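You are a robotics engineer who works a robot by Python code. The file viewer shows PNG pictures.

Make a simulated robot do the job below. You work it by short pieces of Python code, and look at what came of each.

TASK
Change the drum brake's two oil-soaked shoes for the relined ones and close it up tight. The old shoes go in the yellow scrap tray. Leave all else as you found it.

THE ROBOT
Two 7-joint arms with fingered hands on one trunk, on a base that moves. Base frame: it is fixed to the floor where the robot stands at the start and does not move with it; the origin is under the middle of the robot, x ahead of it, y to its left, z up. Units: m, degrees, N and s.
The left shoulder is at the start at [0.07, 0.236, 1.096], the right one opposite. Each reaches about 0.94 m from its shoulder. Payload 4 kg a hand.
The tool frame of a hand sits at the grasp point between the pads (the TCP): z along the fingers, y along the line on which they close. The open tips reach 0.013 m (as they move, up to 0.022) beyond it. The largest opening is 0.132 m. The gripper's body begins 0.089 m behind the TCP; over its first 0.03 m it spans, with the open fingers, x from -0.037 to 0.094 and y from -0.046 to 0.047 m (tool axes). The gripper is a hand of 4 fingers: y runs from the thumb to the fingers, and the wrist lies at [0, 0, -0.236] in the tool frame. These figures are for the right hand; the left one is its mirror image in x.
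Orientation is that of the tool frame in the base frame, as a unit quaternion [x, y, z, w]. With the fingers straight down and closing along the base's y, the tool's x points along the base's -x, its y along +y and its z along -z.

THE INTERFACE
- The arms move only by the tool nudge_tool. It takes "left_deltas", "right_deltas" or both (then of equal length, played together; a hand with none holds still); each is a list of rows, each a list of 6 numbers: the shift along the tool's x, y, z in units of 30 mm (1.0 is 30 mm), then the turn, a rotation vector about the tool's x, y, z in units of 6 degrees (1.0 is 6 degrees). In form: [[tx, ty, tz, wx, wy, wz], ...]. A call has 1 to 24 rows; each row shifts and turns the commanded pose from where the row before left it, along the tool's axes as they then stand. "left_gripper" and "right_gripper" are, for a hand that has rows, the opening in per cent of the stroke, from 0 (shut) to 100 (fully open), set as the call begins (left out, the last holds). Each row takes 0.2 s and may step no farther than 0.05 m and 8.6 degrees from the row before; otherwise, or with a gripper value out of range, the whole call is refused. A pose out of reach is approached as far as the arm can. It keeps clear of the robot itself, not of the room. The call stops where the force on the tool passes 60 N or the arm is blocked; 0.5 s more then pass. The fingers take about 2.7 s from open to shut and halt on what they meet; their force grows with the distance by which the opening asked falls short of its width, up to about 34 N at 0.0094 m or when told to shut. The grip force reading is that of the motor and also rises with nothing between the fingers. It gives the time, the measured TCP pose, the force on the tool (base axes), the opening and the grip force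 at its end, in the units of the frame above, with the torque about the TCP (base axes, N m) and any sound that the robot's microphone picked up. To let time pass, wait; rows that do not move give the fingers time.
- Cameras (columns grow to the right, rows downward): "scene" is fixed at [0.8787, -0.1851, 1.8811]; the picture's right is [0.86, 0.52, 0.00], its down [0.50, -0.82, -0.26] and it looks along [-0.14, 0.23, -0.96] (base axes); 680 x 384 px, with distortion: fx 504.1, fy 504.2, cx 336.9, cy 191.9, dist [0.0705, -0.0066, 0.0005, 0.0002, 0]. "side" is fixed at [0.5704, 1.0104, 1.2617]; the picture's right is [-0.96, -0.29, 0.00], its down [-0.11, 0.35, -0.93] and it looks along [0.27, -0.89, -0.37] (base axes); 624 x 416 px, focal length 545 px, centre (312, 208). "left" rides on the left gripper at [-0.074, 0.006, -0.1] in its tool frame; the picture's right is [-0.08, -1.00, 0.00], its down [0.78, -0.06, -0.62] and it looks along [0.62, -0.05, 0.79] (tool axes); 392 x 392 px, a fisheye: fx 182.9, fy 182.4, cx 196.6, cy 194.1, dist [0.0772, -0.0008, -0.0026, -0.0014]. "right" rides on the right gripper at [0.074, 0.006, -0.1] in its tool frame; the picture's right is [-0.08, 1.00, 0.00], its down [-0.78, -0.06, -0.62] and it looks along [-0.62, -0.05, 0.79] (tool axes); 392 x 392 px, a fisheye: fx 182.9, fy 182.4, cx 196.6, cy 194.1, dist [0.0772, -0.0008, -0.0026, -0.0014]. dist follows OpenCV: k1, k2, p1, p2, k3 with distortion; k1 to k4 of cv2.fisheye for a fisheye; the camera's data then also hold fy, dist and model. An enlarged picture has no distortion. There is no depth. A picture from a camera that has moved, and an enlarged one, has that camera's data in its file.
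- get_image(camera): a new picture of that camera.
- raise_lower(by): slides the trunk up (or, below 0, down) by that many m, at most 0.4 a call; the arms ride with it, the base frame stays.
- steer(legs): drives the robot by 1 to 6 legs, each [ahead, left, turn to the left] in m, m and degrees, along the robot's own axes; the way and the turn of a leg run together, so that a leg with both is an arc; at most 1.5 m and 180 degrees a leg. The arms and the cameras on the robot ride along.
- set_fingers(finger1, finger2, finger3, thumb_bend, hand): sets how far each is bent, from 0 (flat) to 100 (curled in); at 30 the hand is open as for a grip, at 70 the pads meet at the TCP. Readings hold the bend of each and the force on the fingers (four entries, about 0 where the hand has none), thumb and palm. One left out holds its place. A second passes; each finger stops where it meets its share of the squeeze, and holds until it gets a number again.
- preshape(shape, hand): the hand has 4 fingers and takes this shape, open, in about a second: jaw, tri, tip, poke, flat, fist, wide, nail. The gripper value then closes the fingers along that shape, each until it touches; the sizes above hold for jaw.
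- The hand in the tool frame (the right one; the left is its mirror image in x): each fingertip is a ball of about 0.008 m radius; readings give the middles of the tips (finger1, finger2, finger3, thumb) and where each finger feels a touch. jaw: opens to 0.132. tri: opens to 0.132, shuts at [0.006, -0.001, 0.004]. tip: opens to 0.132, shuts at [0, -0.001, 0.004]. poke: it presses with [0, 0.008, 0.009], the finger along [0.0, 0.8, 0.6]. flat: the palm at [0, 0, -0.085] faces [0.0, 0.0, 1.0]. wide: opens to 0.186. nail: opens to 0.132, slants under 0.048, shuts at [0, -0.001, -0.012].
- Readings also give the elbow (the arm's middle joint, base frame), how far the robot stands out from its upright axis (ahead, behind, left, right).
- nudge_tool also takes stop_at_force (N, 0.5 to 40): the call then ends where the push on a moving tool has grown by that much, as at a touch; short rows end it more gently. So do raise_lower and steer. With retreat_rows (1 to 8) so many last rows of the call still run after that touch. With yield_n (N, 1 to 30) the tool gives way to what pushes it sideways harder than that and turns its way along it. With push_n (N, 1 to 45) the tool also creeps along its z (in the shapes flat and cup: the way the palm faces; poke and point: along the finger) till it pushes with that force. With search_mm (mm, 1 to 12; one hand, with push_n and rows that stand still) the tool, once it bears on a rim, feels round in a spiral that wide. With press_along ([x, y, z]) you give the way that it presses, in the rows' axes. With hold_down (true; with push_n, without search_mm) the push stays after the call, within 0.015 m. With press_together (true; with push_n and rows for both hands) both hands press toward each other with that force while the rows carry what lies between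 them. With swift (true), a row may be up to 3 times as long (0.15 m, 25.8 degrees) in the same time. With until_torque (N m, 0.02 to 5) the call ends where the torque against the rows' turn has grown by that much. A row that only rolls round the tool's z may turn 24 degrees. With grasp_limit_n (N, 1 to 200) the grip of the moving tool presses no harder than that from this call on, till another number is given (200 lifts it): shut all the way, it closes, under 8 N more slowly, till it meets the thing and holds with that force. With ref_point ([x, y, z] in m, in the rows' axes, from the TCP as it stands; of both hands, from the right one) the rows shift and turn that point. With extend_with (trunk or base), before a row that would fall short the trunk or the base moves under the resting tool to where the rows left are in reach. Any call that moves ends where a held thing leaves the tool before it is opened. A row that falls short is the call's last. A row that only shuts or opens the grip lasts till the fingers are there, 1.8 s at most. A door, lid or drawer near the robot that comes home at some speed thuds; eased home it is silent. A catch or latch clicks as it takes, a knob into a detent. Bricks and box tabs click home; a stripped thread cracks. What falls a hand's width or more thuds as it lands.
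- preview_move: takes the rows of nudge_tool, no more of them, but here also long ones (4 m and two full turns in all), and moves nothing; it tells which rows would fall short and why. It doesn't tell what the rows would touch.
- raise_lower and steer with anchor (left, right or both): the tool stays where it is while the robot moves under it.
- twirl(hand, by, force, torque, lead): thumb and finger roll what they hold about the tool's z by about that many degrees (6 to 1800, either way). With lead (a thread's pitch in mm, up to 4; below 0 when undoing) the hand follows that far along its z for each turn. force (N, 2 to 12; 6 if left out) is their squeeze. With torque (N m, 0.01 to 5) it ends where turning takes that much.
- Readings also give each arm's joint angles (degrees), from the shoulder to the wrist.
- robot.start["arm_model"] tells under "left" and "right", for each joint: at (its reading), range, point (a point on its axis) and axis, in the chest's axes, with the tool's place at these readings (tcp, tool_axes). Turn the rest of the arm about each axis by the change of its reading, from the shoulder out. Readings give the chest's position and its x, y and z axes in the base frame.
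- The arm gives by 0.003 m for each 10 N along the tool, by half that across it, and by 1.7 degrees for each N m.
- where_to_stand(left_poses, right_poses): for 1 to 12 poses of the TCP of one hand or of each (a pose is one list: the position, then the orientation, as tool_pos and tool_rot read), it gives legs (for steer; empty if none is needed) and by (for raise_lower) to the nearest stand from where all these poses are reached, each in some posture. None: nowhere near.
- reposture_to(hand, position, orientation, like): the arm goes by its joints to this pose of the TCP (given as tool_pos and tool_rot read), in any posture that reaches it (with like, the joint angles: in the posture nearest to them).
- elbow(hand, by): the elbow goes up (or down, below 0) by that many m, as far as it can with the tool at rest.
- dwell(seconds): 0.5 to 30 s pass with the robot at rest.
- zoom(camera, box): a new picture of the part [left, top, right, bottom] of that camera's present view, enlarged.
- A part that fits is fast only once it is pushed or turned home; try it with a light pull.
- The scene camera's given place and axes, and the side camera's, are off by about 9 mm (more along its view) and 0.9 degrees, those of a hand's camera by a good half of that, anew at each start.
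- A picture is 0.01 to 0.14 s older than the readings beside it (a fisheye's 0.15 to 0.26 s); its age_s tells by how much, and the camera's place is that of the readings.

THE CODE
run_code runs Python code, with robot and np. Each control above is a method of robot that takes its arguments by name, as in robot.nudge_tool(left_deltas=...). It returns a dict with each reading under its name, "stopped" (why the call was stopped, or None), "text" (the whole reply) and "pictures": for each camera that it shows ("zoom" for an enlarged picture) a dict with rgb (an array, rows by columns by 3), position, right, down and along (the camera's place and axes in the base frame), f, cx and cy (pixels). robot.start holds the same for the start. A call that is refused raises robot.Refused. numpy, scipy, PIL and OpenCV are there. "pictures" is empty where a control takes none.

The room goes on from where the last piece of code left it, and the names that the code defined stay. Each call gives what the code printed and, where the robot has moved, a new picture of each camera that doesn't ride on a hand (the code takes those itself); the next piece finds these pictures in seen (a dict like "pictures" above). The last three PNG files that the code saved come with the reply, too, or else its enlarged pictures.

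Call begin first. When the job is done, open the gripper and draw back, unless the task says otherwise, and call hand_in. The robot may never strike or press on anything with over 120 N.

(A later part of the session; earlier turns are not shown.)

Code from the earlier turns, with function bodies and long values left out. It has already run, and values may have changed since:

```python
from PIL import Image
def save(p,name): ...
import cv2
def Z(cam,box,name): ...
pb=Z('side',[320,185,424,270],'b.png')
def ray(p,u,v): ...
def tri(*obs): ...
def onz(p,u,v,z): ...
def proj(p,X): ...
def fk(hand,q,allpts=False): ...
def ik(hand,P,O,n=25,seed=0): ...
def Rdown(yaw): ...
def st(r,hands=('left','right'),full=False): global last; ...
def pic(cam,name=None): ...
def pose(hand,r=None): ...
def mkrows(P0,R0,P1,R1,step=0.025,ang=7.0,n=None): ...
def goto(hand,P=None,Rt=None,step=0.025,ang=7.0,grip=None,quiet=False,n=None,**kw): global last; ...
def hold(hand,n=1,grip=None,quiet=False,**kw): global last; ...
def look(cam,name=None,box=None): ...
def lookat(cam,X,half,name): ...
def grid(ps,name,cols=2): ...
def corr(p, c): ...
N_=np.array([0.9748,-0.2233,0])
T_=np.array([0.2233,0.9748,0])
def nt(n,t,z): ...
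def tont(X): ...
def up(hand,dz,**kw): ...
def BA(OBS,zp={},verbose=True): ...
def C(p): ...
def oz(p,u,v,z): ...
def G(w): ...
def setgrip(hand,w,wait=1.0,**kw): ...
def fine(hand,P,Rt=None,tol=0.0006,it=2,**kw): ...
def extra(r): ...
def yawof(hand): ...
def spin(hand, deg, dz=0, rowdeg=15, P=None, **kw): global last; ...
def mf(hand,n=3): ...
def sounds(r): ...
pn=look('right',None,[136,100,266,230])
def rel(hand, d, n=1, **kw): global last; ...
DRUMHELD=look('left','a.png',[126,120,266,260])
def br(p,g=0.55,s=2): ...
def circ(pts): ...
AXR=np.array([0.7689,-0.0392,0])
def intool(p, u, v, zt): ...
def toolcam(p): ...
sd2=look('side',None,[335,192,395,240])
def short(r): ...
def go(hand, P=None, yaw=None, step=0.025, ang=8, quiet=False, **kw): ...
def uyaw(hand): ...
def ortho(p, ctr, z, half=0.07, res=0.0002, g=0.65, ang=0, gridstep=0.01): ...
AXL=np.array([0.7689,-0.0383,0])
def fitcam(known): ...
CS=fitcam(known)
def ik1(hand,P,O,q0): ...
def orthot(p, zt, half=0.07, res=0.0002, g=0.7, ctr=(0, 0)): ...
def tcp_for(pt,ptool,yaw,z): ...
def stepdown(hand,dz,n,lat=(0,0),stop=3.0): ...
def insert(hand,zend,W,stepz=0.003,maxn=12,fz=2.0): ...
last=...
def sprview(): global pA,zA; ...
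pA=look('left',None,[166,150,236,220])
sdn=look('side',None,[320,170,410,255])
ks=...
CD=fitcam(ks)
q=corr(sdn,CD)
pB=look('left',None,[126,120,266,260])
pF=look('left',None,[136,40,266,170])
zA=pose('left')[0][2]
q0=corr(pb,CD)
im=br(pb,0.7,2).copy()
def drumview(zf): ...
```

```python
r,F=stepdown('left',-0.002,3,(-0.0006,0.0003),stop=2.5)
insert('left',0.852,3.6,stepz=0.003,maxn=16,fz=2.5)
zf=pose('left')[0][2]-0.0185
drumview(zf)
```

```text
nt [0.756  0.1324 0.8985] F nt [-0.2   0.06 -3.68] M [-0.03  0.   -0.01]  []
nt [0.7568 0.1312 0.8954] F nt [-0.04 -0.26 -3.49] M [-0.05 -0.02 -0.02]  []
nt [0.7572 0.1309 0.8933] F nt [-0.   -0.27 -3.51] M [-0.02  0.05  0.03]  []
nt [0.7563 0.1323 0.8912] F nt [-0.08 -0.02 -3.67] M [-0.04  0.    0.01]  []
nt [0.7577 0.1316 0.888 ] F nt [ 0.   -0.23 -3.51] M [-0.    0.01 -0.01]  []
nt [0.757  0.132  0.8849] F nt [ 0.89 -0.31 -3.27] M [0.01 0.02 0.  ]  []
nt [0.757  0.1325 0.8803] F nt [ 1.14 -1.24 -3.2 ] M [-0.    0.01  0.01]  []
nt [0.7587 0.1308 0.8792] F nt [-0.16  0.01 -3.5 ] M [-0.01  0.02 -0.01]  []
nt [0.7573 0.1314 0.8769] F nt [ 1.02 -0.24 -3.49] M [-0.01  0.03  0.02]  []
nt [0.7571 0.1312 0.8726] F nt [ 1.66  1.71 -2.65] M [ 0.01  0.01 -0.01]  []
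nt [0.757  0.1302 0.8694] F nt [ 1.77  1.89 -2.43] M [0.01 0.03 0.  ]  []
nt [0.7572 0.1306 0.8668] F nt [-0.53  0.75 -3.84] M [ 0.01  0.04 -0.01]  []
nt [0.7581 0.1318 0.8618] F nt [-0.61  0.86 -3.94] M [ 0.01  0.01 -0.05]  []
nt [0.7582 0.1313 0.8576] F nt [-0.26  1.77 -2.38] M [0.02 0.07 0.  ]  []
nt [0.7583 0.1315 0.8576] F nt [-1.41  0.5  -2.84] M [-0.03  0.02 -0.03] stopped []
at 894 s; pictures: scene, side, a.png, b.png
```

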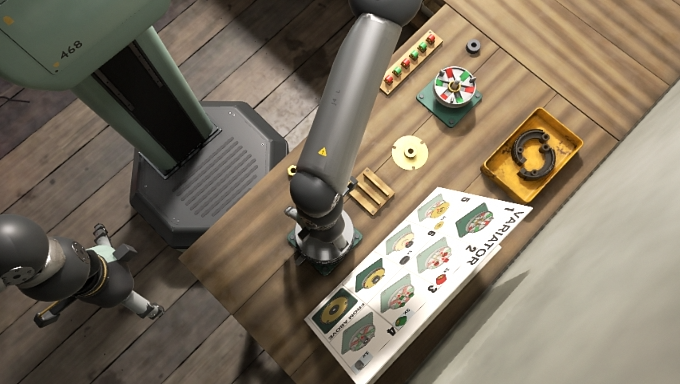

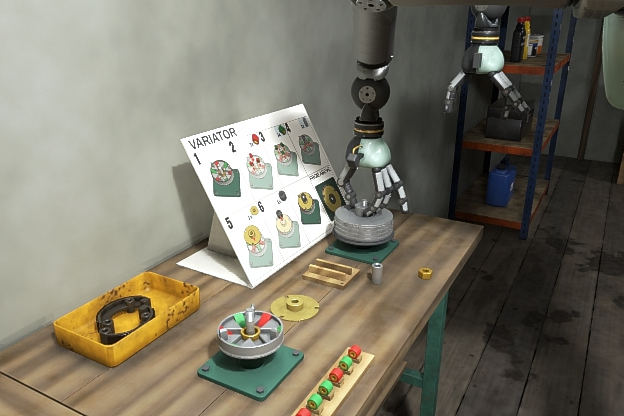

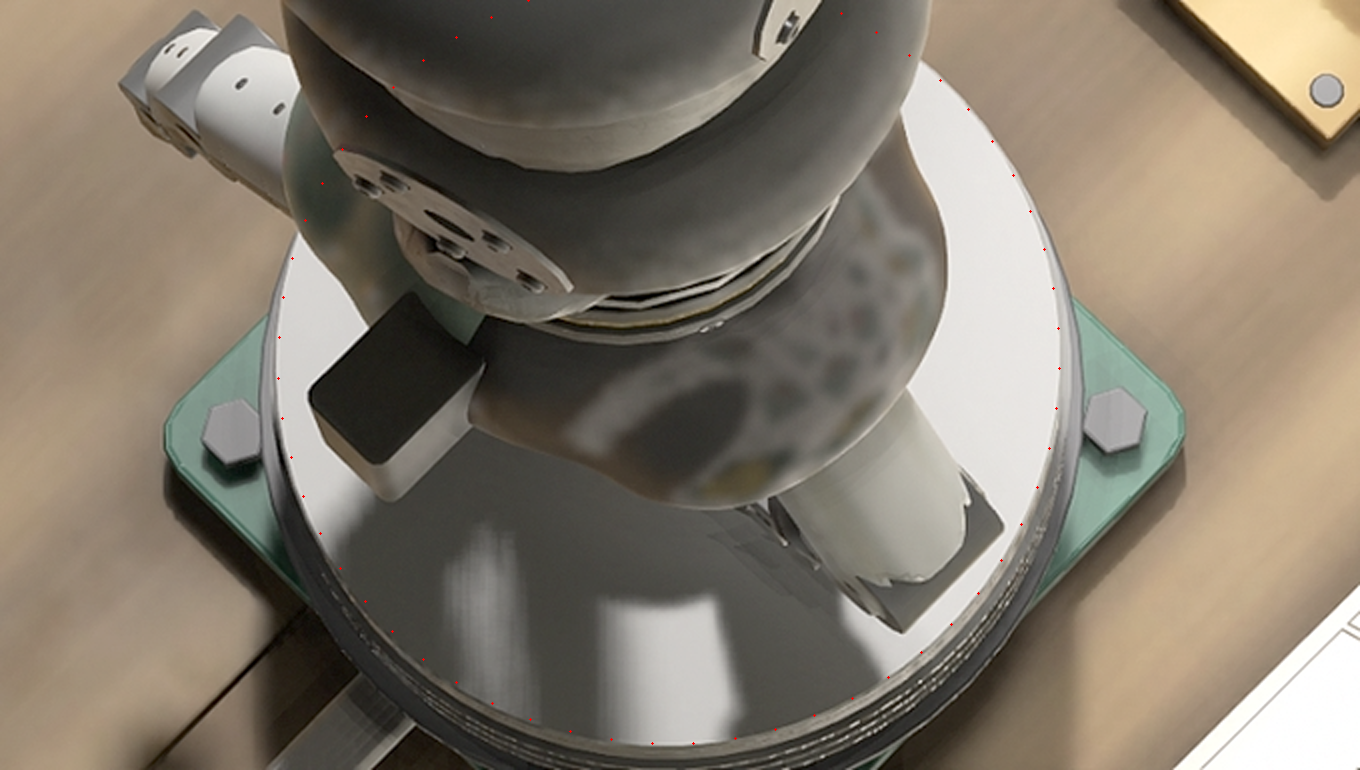

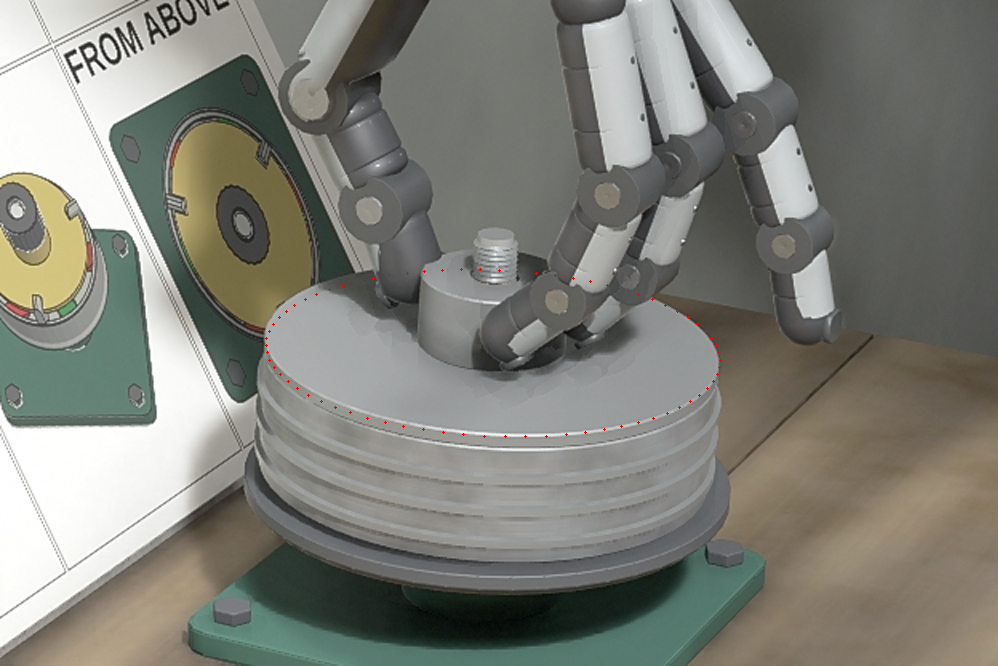

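```python
setgrip('left',0.058)
r=rel('left',[0,0,0.04],8,stop_at_force=2.5);print(r['stopped'],sounds(r))
go('left',AXL+[0,0,1.0],77,quiet=True)
go('left',nt(0.62,0.50,1.08),77)
sA=look('side',None,[320,185,424,270])
grid([br(sA,.8,1),br(pb,.8,1)],'b.png')
setgrip('right',0.040)
NUTP=oz(pn,197,196,0.775);print(tont(NUTP))
go('right',NUTP*[1,1,0]+[0,0,1.0],77)
fine('right',NUTP*[1,1,0]+[0,0,0.815],77)
hold('right',2,quiet=True)
pA=look('right',None,[136,100,266,230]);zA=pose('right')[0][2]
Image.fromarray(orthot(pA,zA-0.775,0.04,0.00012)).save('a.png')
```

```text
gap 0.0583 grip 0.0 ff [0.0, 0.0, 0.1, 0.0, 0.0, 0.0] tips [[-0.0223, 0.0365, 0.005], [0.0004, 0.0378, 0.0051], [0.0226, 0.1013, -0.0113], [-0.0001, -0.0388, 0.003]] F [-0.5, -0.2, -0.6] M [0.02, -0.02, -0.01]
None []
t 904.1 stopped: None
  left pos [0.7214, 0.3248, 1.0752] yaw 77.1 z [-0.002 -0.007 -1.   ] F [-0.4, 0.0, -0.7] M [0.04, 0.0, -0.03] gap 0.0583 grip 0.0
   left hand out of reach, approached as far as the arm can row 16 (row 16: joint 3, 5 at its end (1 is at the shoulder); short by 0.024 m and 0.0 degrees)
   left joints allow a turn about the tool's z of [120.0, -210.0]
Traceback (most recent call last):
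  File "code97", line 5, in <module>
    go('left',nt(0.62,0.50,1.08),77)
    ~~^^^^^^^^^^^^^^^^^^^^^^^^^^^^^^
  File "code46", line 13, in go
    if short(r): st(r,(hand,)); raise RuntimeError('short')
                                ^^^^^^^^^^^^^^^^^^^^^^^^^^^
RuntimeError: short
at 904 s; pictures: scene, side
```

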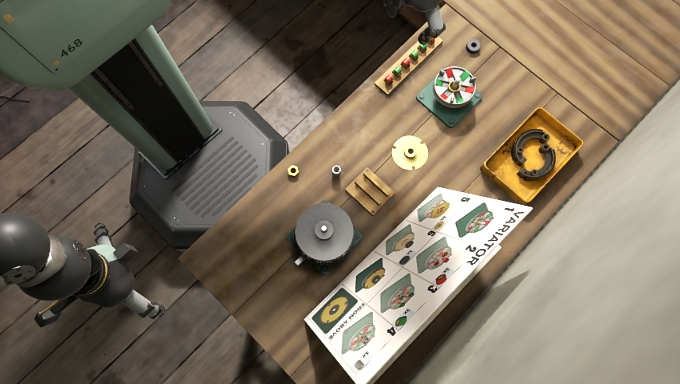

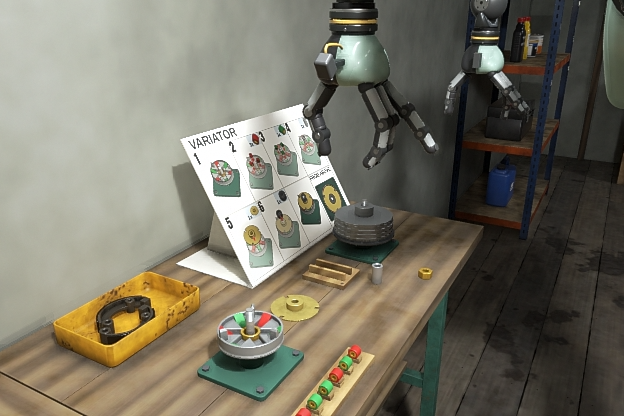

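```python
sA=look('side',None,[320,185,424,270])
grid([br(sA,.8,1),br(pb,.8,1)],'b.png')
setgrip('right',0.040)
NUTP=oz(pn,197,196,0.775);print(tont(NUTP))
go('right',nt(0.62,0.10,0.96),77)
go('right',NUTP*[1,1,0]+[0,0,0.90],77)
fine('right',NUTP*[1,1,0]+[0,0,0.815],77)
hold('right',2,quiet=True)
pA=look('right',None,[136,100,266,230]);zA=pose('right')[0][2]
Image.fromarray(orthot(pA,zA-0.775,0.04,0.00012)).save('a.png')
```

```text
gap 0.0412 grip 0.1 ff [0.1, 0.0, 0.1, 0.0, 0.0, 0.0] tips [[0.0235, 0.1026, -0.0136], [0.0006, 0.0283, 0.005], [-0.0228, 0.1007, -0.0111], [0.0003, -0.0299, 0.0028]] F [-0.3, -0.9, -0.5] M [0.02, -0.03, 0.01]
[0.5999 0.1882 0.775 ]
right at [ 0.6292 -0.0409  0.9609] nt [0.6225 0.1006 0.9609] yaw 76.9 F [0.9, -0.1, 0.5] stopped None
right at [0.627  0.0483 0.8981] nt [0.6004 0.1871 0.8981] yaw 77.1 F [-0.2, 0.0, -0.6] stopped None
t 912.6 stopped: None
  right pos [0.6272, 0.0498, 0.815] yaw 76.9 z [-0.004  0.002 -1.   ] F [-0.8, -1.0, 0.0] M [0.04, 0.03, 0.0] gap 0.0412 grip 0.1
   right joints allow a turn about the tool's z of [170.0, -200.0]
at 913 s; pictures: scene, side, b.png, a.png
```

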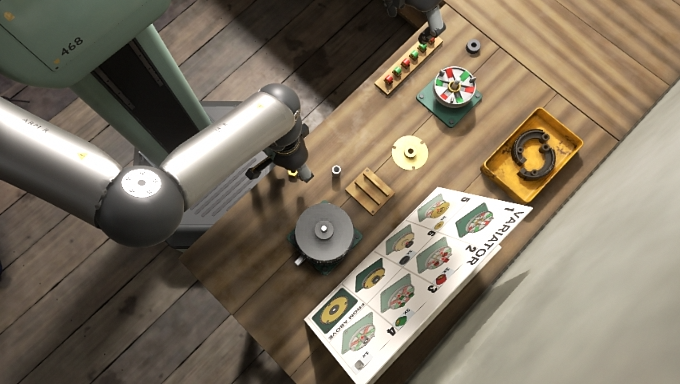

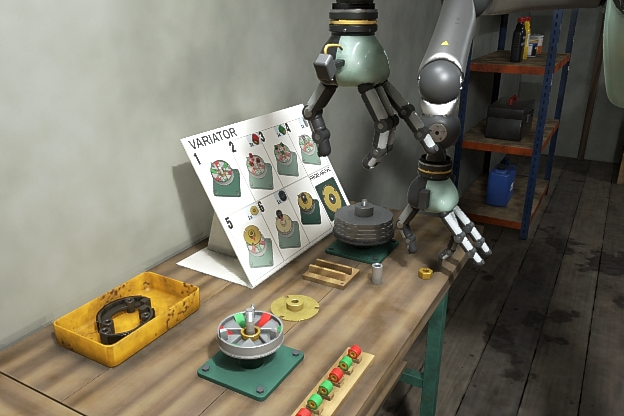

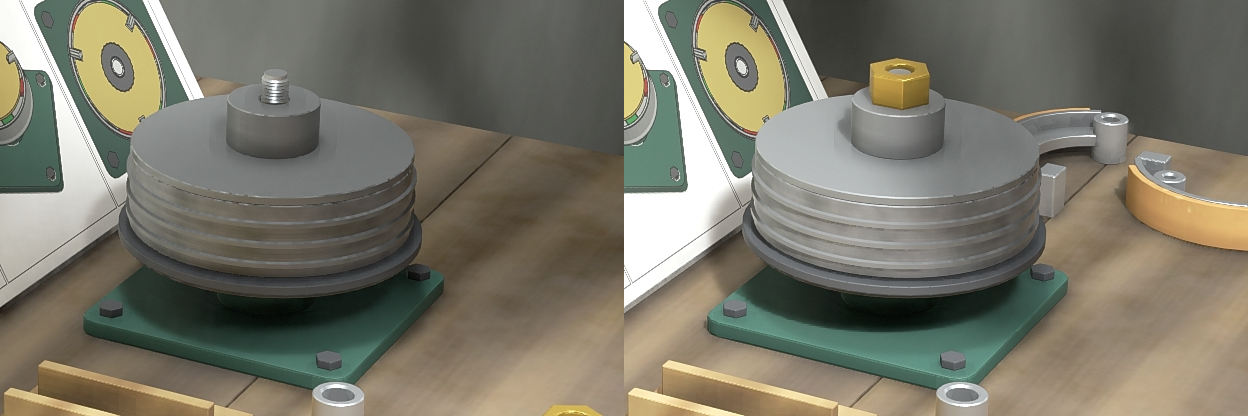

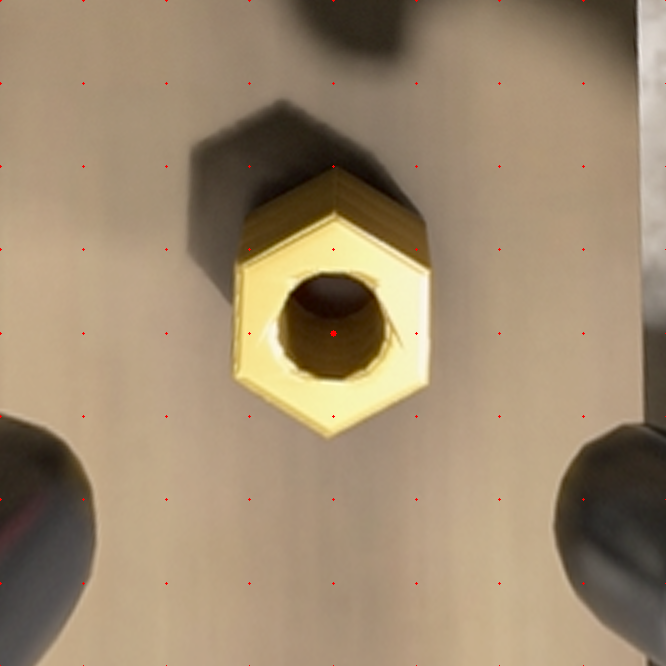

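```python
r=rel('right',-0.0008*T_+[0,0,-0.0385],14,stop_at_force=2);print(pose('right')[0],r['stopped'])
pA=look('right',None,[136,130,266,260])
setgrip('right',0.0,grasp_limit_n=14)
print(last.get('right_touch'),mf('right'),pose('right')[0]);ZN=pose('right')[0][2]
pB=look('right',None,[136,130,266,260])
r=rel('right',[0,0,0.15],12)
pC=look('right',None,[136,130,266,260])
grid([orthot(p,0.0,0.025,0.00012) for p in (pA,pB,pC)],'a.png',3)
go('right',AXR+[0,0,0.925],77,step=0.015)
fine('right',AXR+[0,0,0.895],77,step=0.006)
hold('right',2,quiet=True)
pD=look('right',None,[156,130,246,220]);Image.fromarray(br(pD,.7,1.5)).save('c.png')
Image.fromarray(br(look('side',None,[345,180,385,215]),0.7,1.5)).save('b.png')
```

```text
[0.6279 0.0498 0.7771] None
gap 0.0216 grip 14.2 ff [0.0, 11.6, 0.0, 0.0, 11.5, 0.0] tips [[0.023, 0.0807, 0.0021], [-0.0002, 0.017, 0.0039], [-0.0228, 0.0837, 0.0023], [0.0001, -0.0184, 0.0029]] F [-0.2, 0.6, 0.1] M [0.01, -0.02, -0.01]
[None, [0.0, 0.011, 0.0036], None, [0.0006, -0.0128, 0.003]] [0.24 0.06 0.1 ] [0.6279 0.0497 0.7771]
right at [ 0.771  -0.0384  0.9225] nt [0.7601 0.1347 0.9225] yaw 77.1 F [0.1, -0.5, -0.9] stopped None
t 927.2 stopped: None
  right pos [0.7687, -0.0404, 0.895] yaw 77.1 z [ 0.  0. -1.] F [0.8, -0.2, -1.1] M [-0.01, 0.02, 0.01] gap 0.0216 grip 13.7
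   right_touch [None, [0.0001, 0.011, 0.0039], None, [0.0005, -0.0131, 0.0026]]
   right joints allow a turn about the tool's z of [190.0, -180.0]
at 928 s; pictures: scene, side, a.png, c.png, b.png
```

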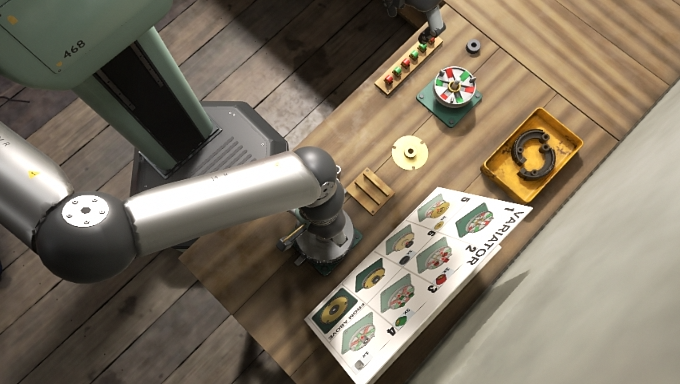

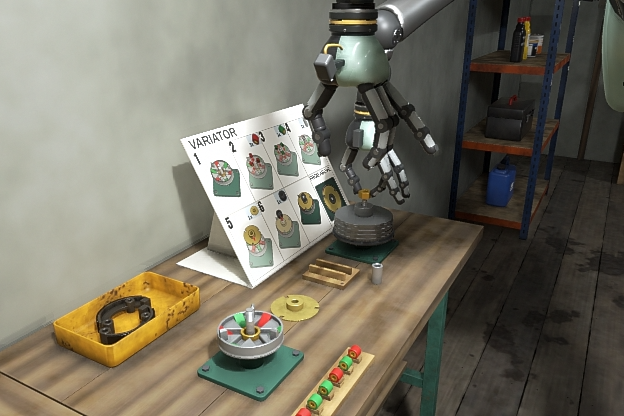

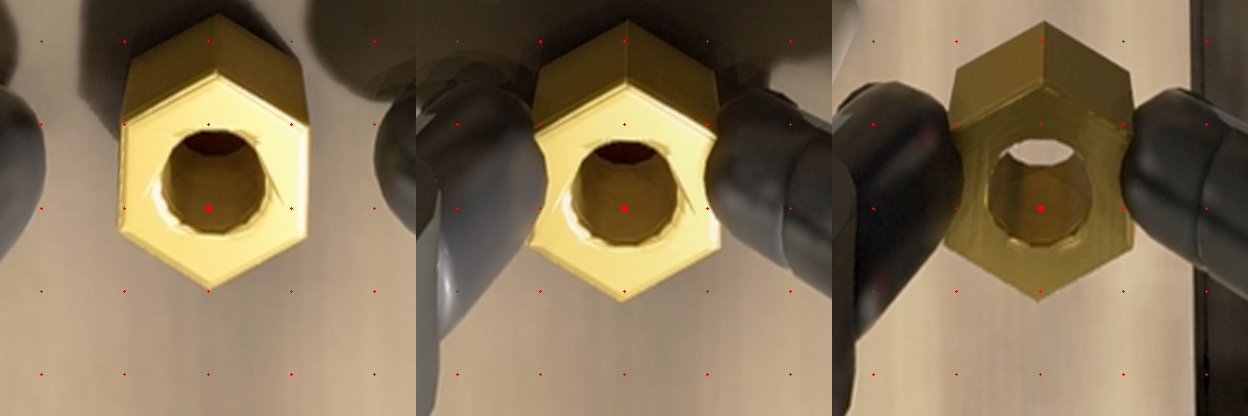

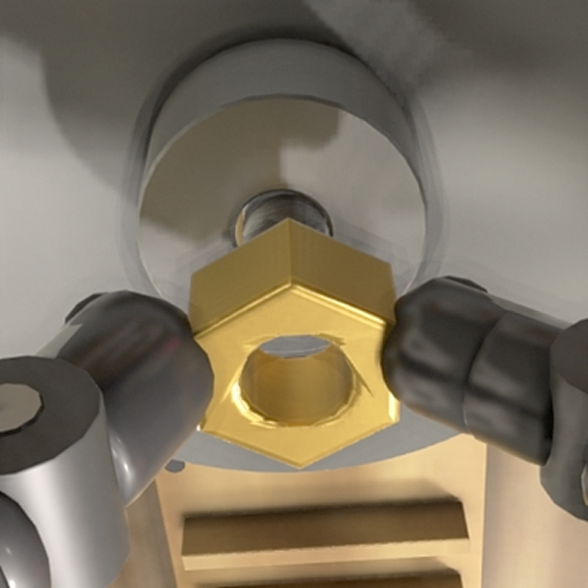

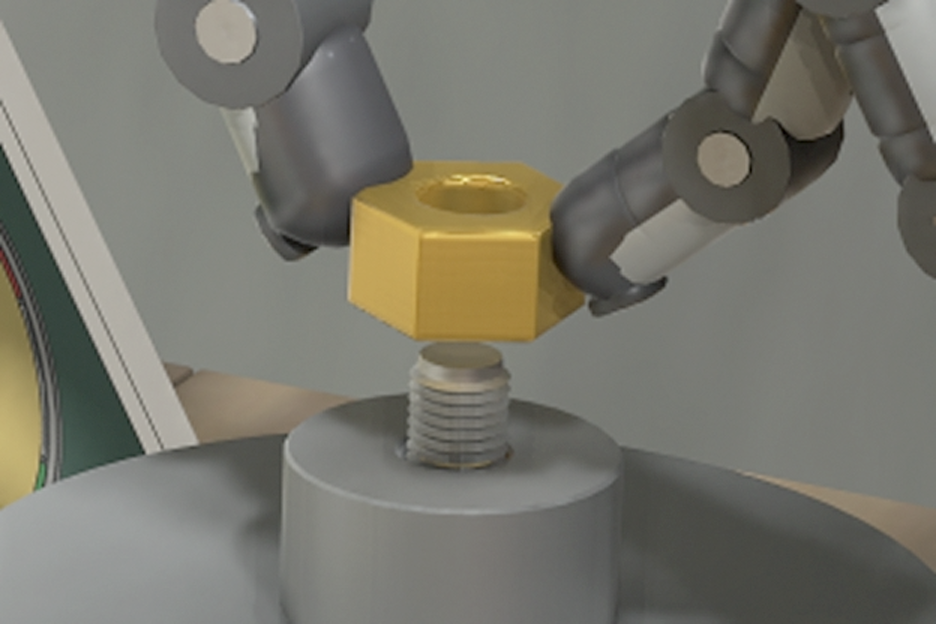

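```python
zA=pose('right')[0][2]
hub=[intool(pD,u/1.5,v/1.5,zA-0.857) for u,v in ((139,225),(283,97),(426,225),(175,140),(385,135),(150,275),(420,265))]
print(circ(hub))
nut=[intool(pD,u/1.5,v/1.5,0.002) for u,v in ((292,286),(300,467))]
print(np.mean(nut,0),np.linalg.norm(nut[0]-nut[1]))
r,F=stepdown('right',-0.004,4,(0.0003,0.0015),stop=2)
pD=look('right',None,[156,130,246,220]);Image.fromarray(br(pD,.7,1.5)).save('c.png')
Image.fromarray(br(look('side',None,[345,180,385,215]),0.7,1.5)).save('b.png')
```

```text
(array([-0.0013, -0.0014]), np.float64(0.02010943544485673), array([-0.0001,  0.0001, -0.0001,  0.0001, -0.0001, -0.    ,  0.0001]))
[0.0001 0.0001 0.002 ] 0.02593055308199649
nt [0.7588 0.1334 0.8895] F nt [ 0.03 -0.35 -0.5 ] M [ 0.02 -0.04 -0.01]  []
at 930 s; pictures: scene, side, c.png, b.png
```

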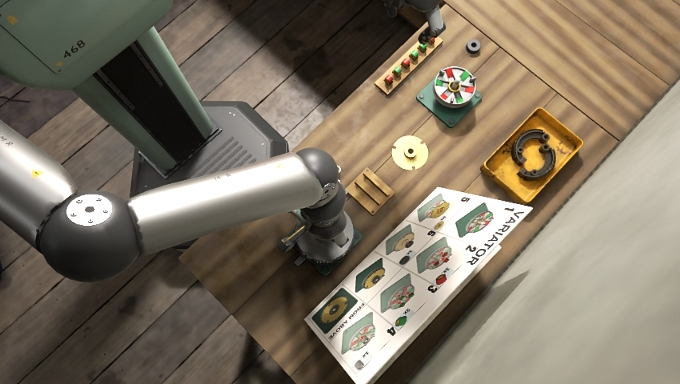

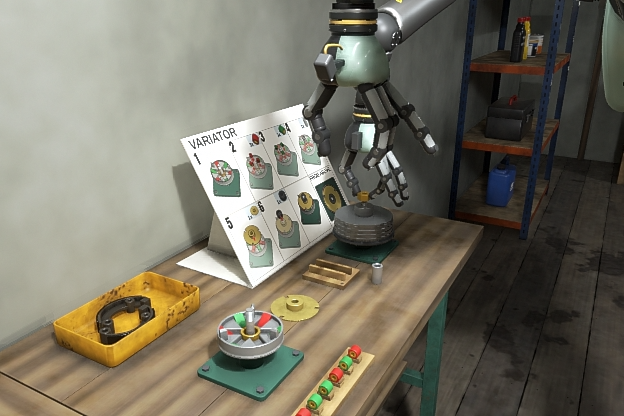

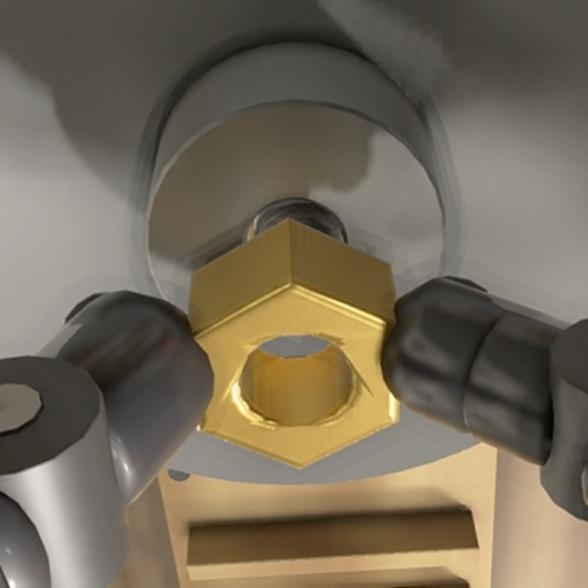

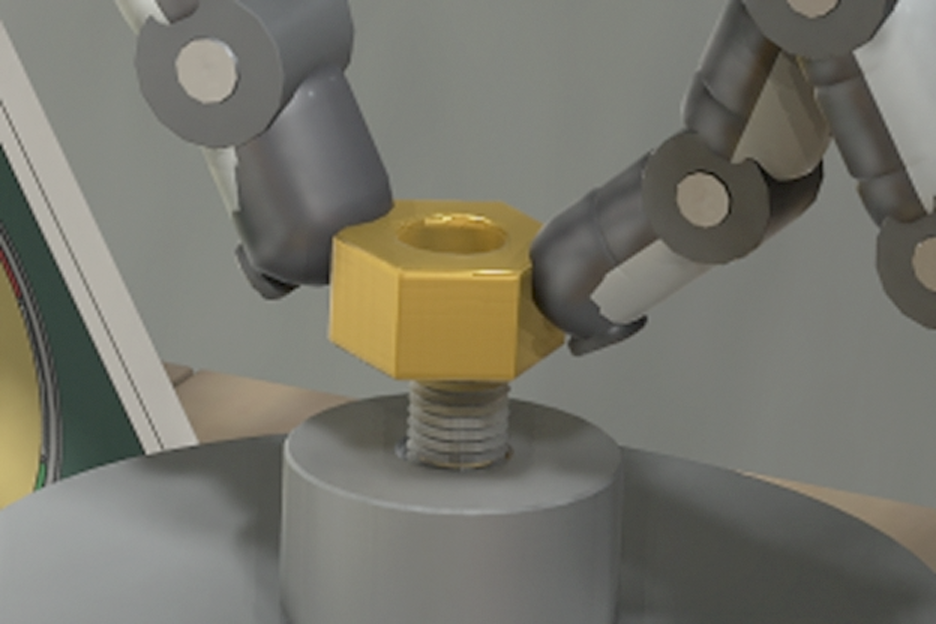

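```python
zA=pose('right')[0][2]
print(circ([intool(pD,u/1.5,v/1.5,zA-0.857) for u,v in ((148,232),(296,101),(444,232),(180,143),(400,138))]))
r,F=stepdown('right',0.0,2,(-0.0012,0.0),stop=2)
def nutview():
    global pD
    pD=look('right',None,[156,130,246,220]);Image.fromarray(br(pD,.7,1.5)).save('c.png')
    Image.fromarray(br(look('side',None,[345,180,385,215]),0.7,1.5)).save('b.png')
nutview()
```

```text
(array([0.0009, 0.0003]), np.float64(0.019940144182444244), array([-0.0003, -0.0002,  0.0002,  0.0004, -0.0001]))
nt [0.7584 0.1342 0.89  ] F nt [-0.03 -0.31 -0.47] M [ 0.    0.   -0.01]  []
at 931 s; pictures: scene, side, c.png, b.png
```

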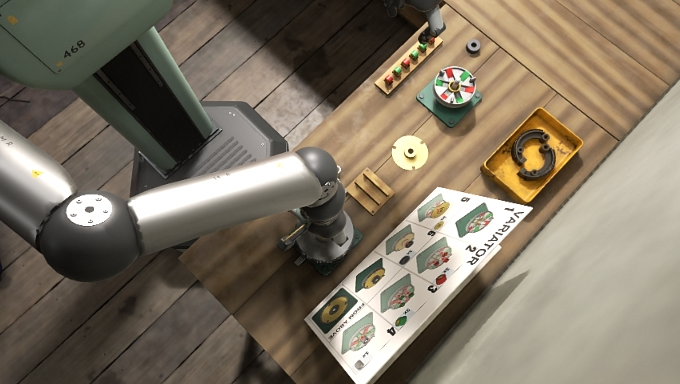

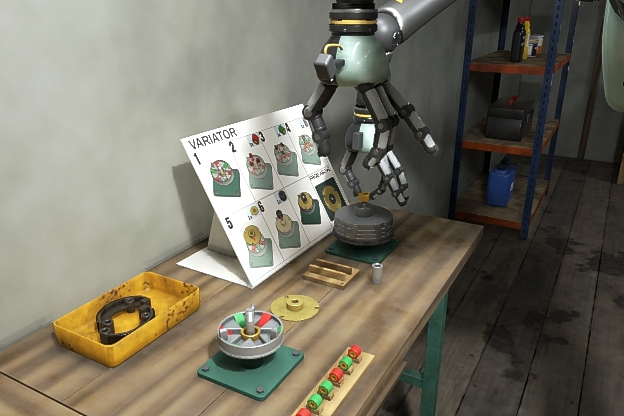

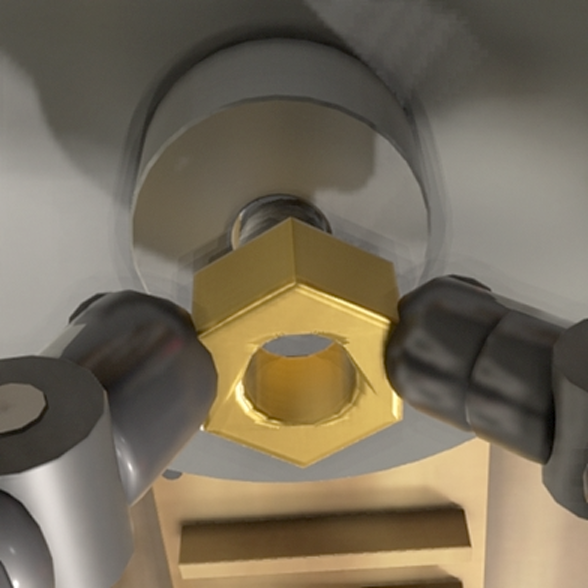

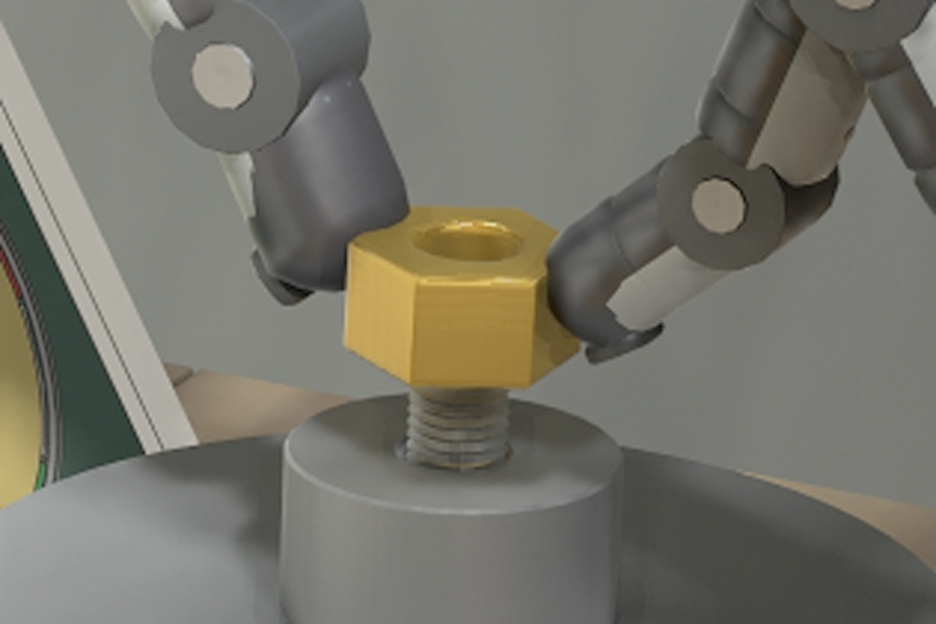

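```python
lat=np.array([0.0,-0.0003])
for i in range(9):
    r,F=stepdown('right',-0.0015,3,lat,stop=2.2)
    Fn=tont(F)[:2]; lat=np.clip(Fn/5000.,-0.0005,0.0005)*(np.abs(Fn)>0.6)
    if r['stopped'] or F[2]>0.8: break
nutview()
```

```text
nt [0.7574 0.1346 0.8895] F nt [-0.2   0.39 -0.22] M [-0.05 -0.03  0.03]  []
nt [0.7587 0.1339 0.8871] F nt [ 0.76 -0.11  0.03] M [-0.   -0.04  0.02]  []
nt [0.7587 0.1322 0.8851] F nt [ 0.67 -1.08 -0.42] M [-0.04 -0.02 -0.02]  []
nt [0.7586 0.1326 0.8833] F nt [ 1.34 -2.32 -0.11] M [-0.01 -0.03  0.04]  []
nt [0.76   0.1326 0.882 ] F nt [ 2.01 -2.06  0.21] M [ 0.01  0.03 -0.03]  []
nt [0.7601 0.1328 0.882 ] F nt [ 1.34 -3.11  0.69] M [-0.    0.05 -0.02] stopped []
at 942 s; pictures: scene, side, c.png, b.png
```

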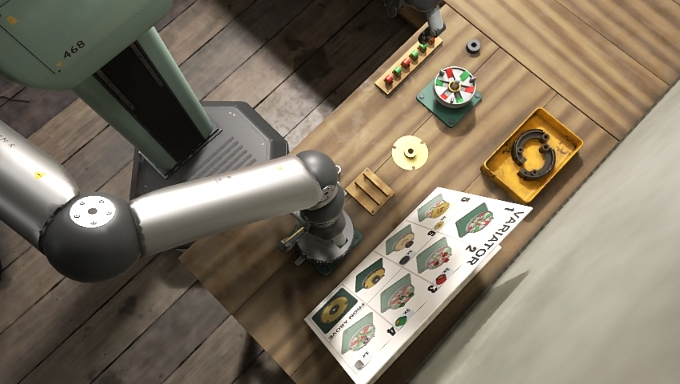

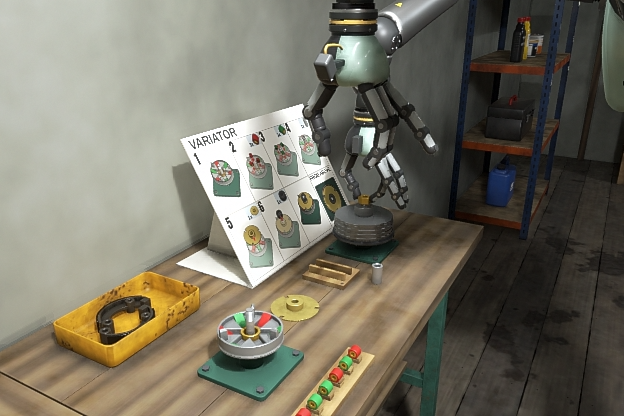

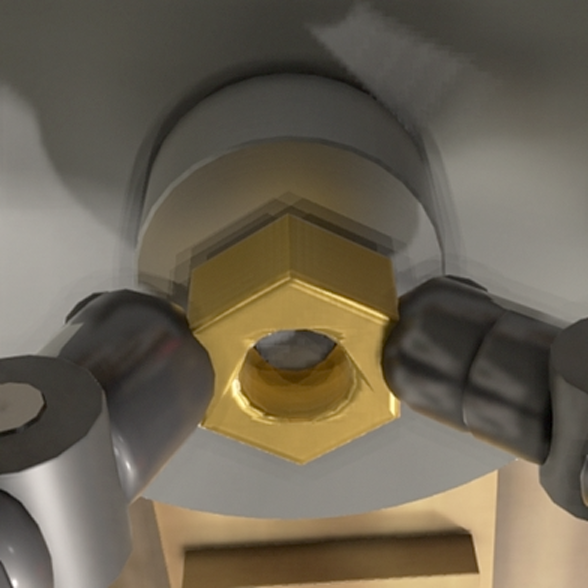

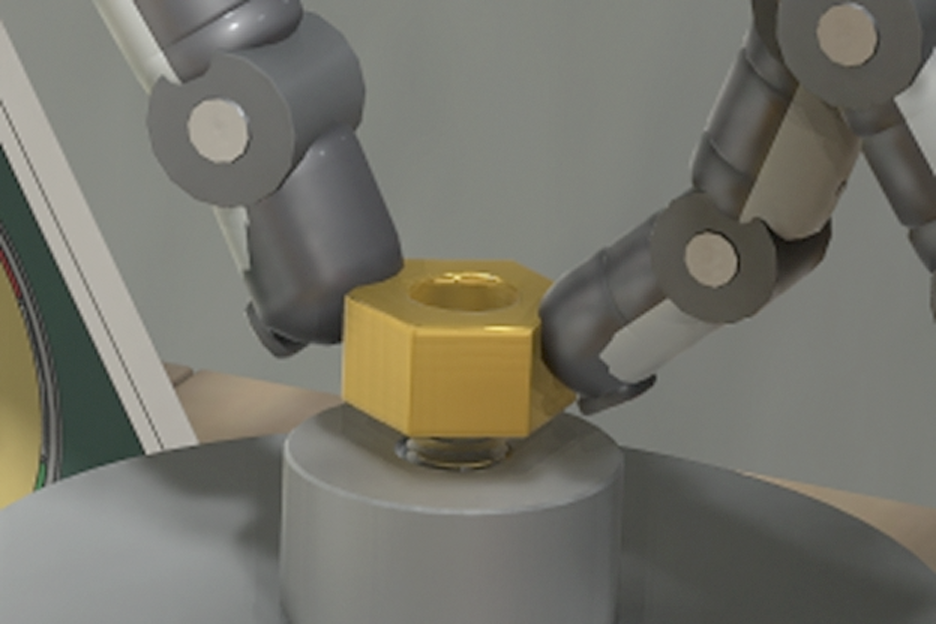

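```python
def nullforce(hand,it=4,tol=0.7,k=4000.):
    for i in range(it):
        F=tont(mf(hand,4))
        if np.abs(F[:2]).max()<tol: break
        d=np.clip(F[:2]/k,-0.0008,0.0008); rel(hand,d[0]*N_+d[1]*T_,1)
    print('nulled',tont(pose(hand)[0]),F.round(2))
nullforce('right')
for i in range(4):
    r,F=stepdown('right',-0.001,3,(0,0),stop=3)
    if r['stopped'] or F[2]>1.5: break
nullforce('right')
nutview()
```

```text
nulled [0.7603 0.1323 0.882 ] [-0.8  -1.53  2.06]
nt [0.7602 0.1323 0.8818] F nt [-0.    1.22  2.34] M [0.02 0.04 0.  ]  []
nulled [0.7603 0.1324 0.8817] [-0.4   0.19  2.88]
at 952 s; pictures: scene, side, c.png, b.png
```

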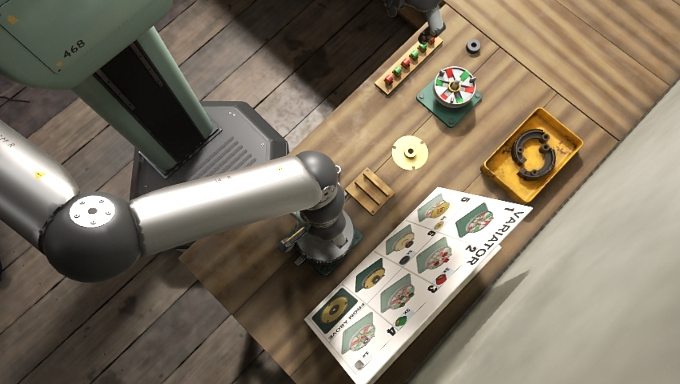

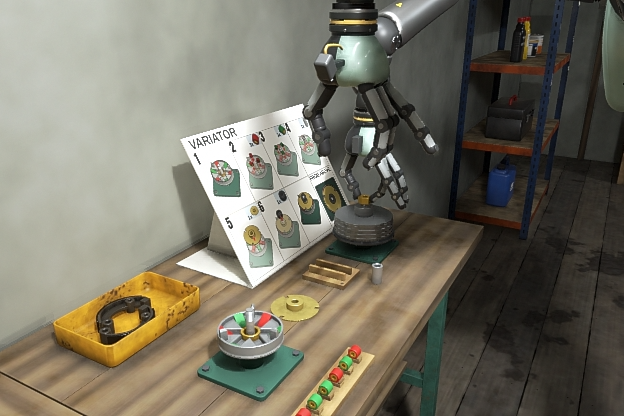

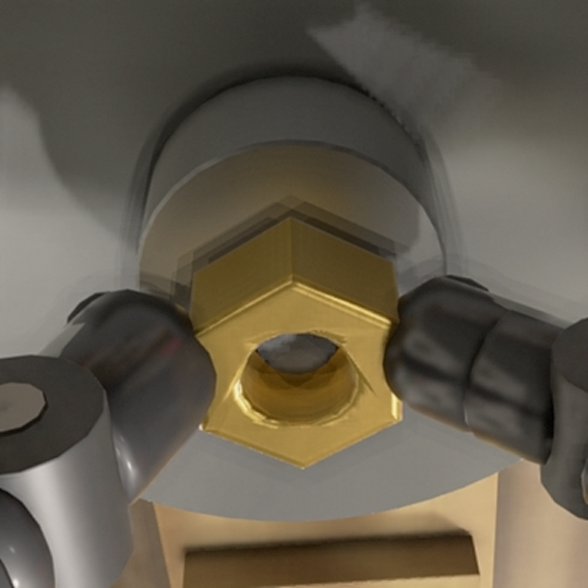

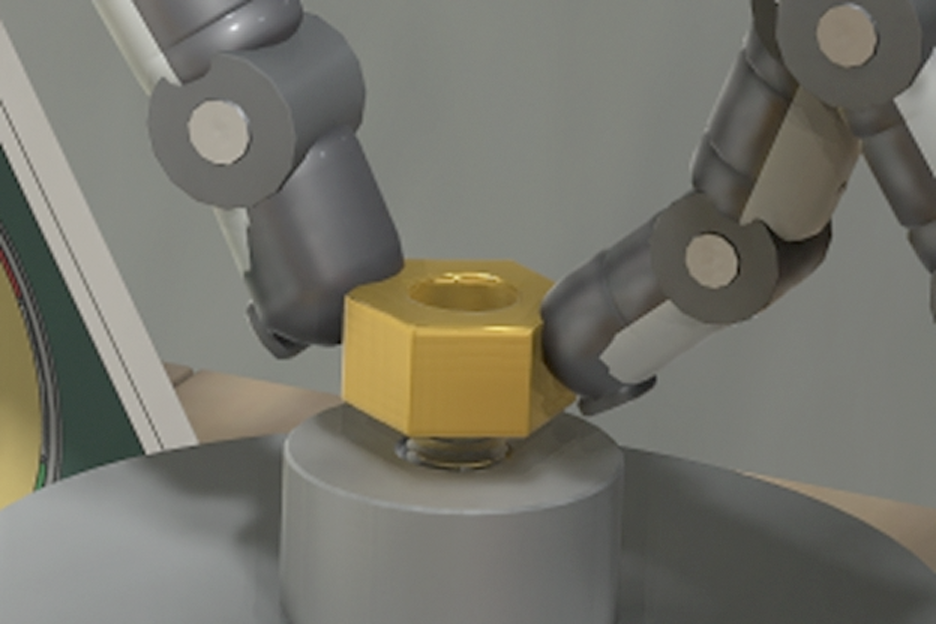

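```python
def screw(deg,pitch=0.0015,rowdeg=10,**kw):
    global last
    n=int(np.ceil(deg/rowdeg))
    r=robot.nudge_tool(right_deltas=[[0,0,pitch*deg/360/n/0.03,0,0,deg/n/6]]*n,ref_point=[0.0,-0.0008,0.0],**kw);last=r
    stp=r['stopped'];snd=sounds(r)
    F=mf('right',3)
    print('yaw %.1f'%uyaw('right'),'nt',tont(pose('right')[0]),'F',tont(F).round(2),'M',last['right_moment'],stp,snd)
    return r
for i in range(4):
    r=screw(30,until_torque=0.15)
    if r['stopped']: break
nutview()
```

```text
yaw 46.8 nt [0.7597 0.1329 0.8817] F [-2.06 -0.32  2.03] M [0.01, 0.03, 0.04] None []
yaw 16.8 nt [0.7588 0.1334 0.8814] F [-2.94  0.72  2.12] M [0.03, 0.01, 0.02] None []
yaw -13.1 nt [0.7588 0.1344 0.8817] F [-3.3   0.96  0.76] M [0.07, -0.02, 0.01] None []
yaw -43.2 nt [0.7592 0.135  0.8815] F [-5.03  1.91  1.86] M [0.04, -0.01, 0.01] None []
at 958 s; pictures: scene, side, c.png, b.png
```

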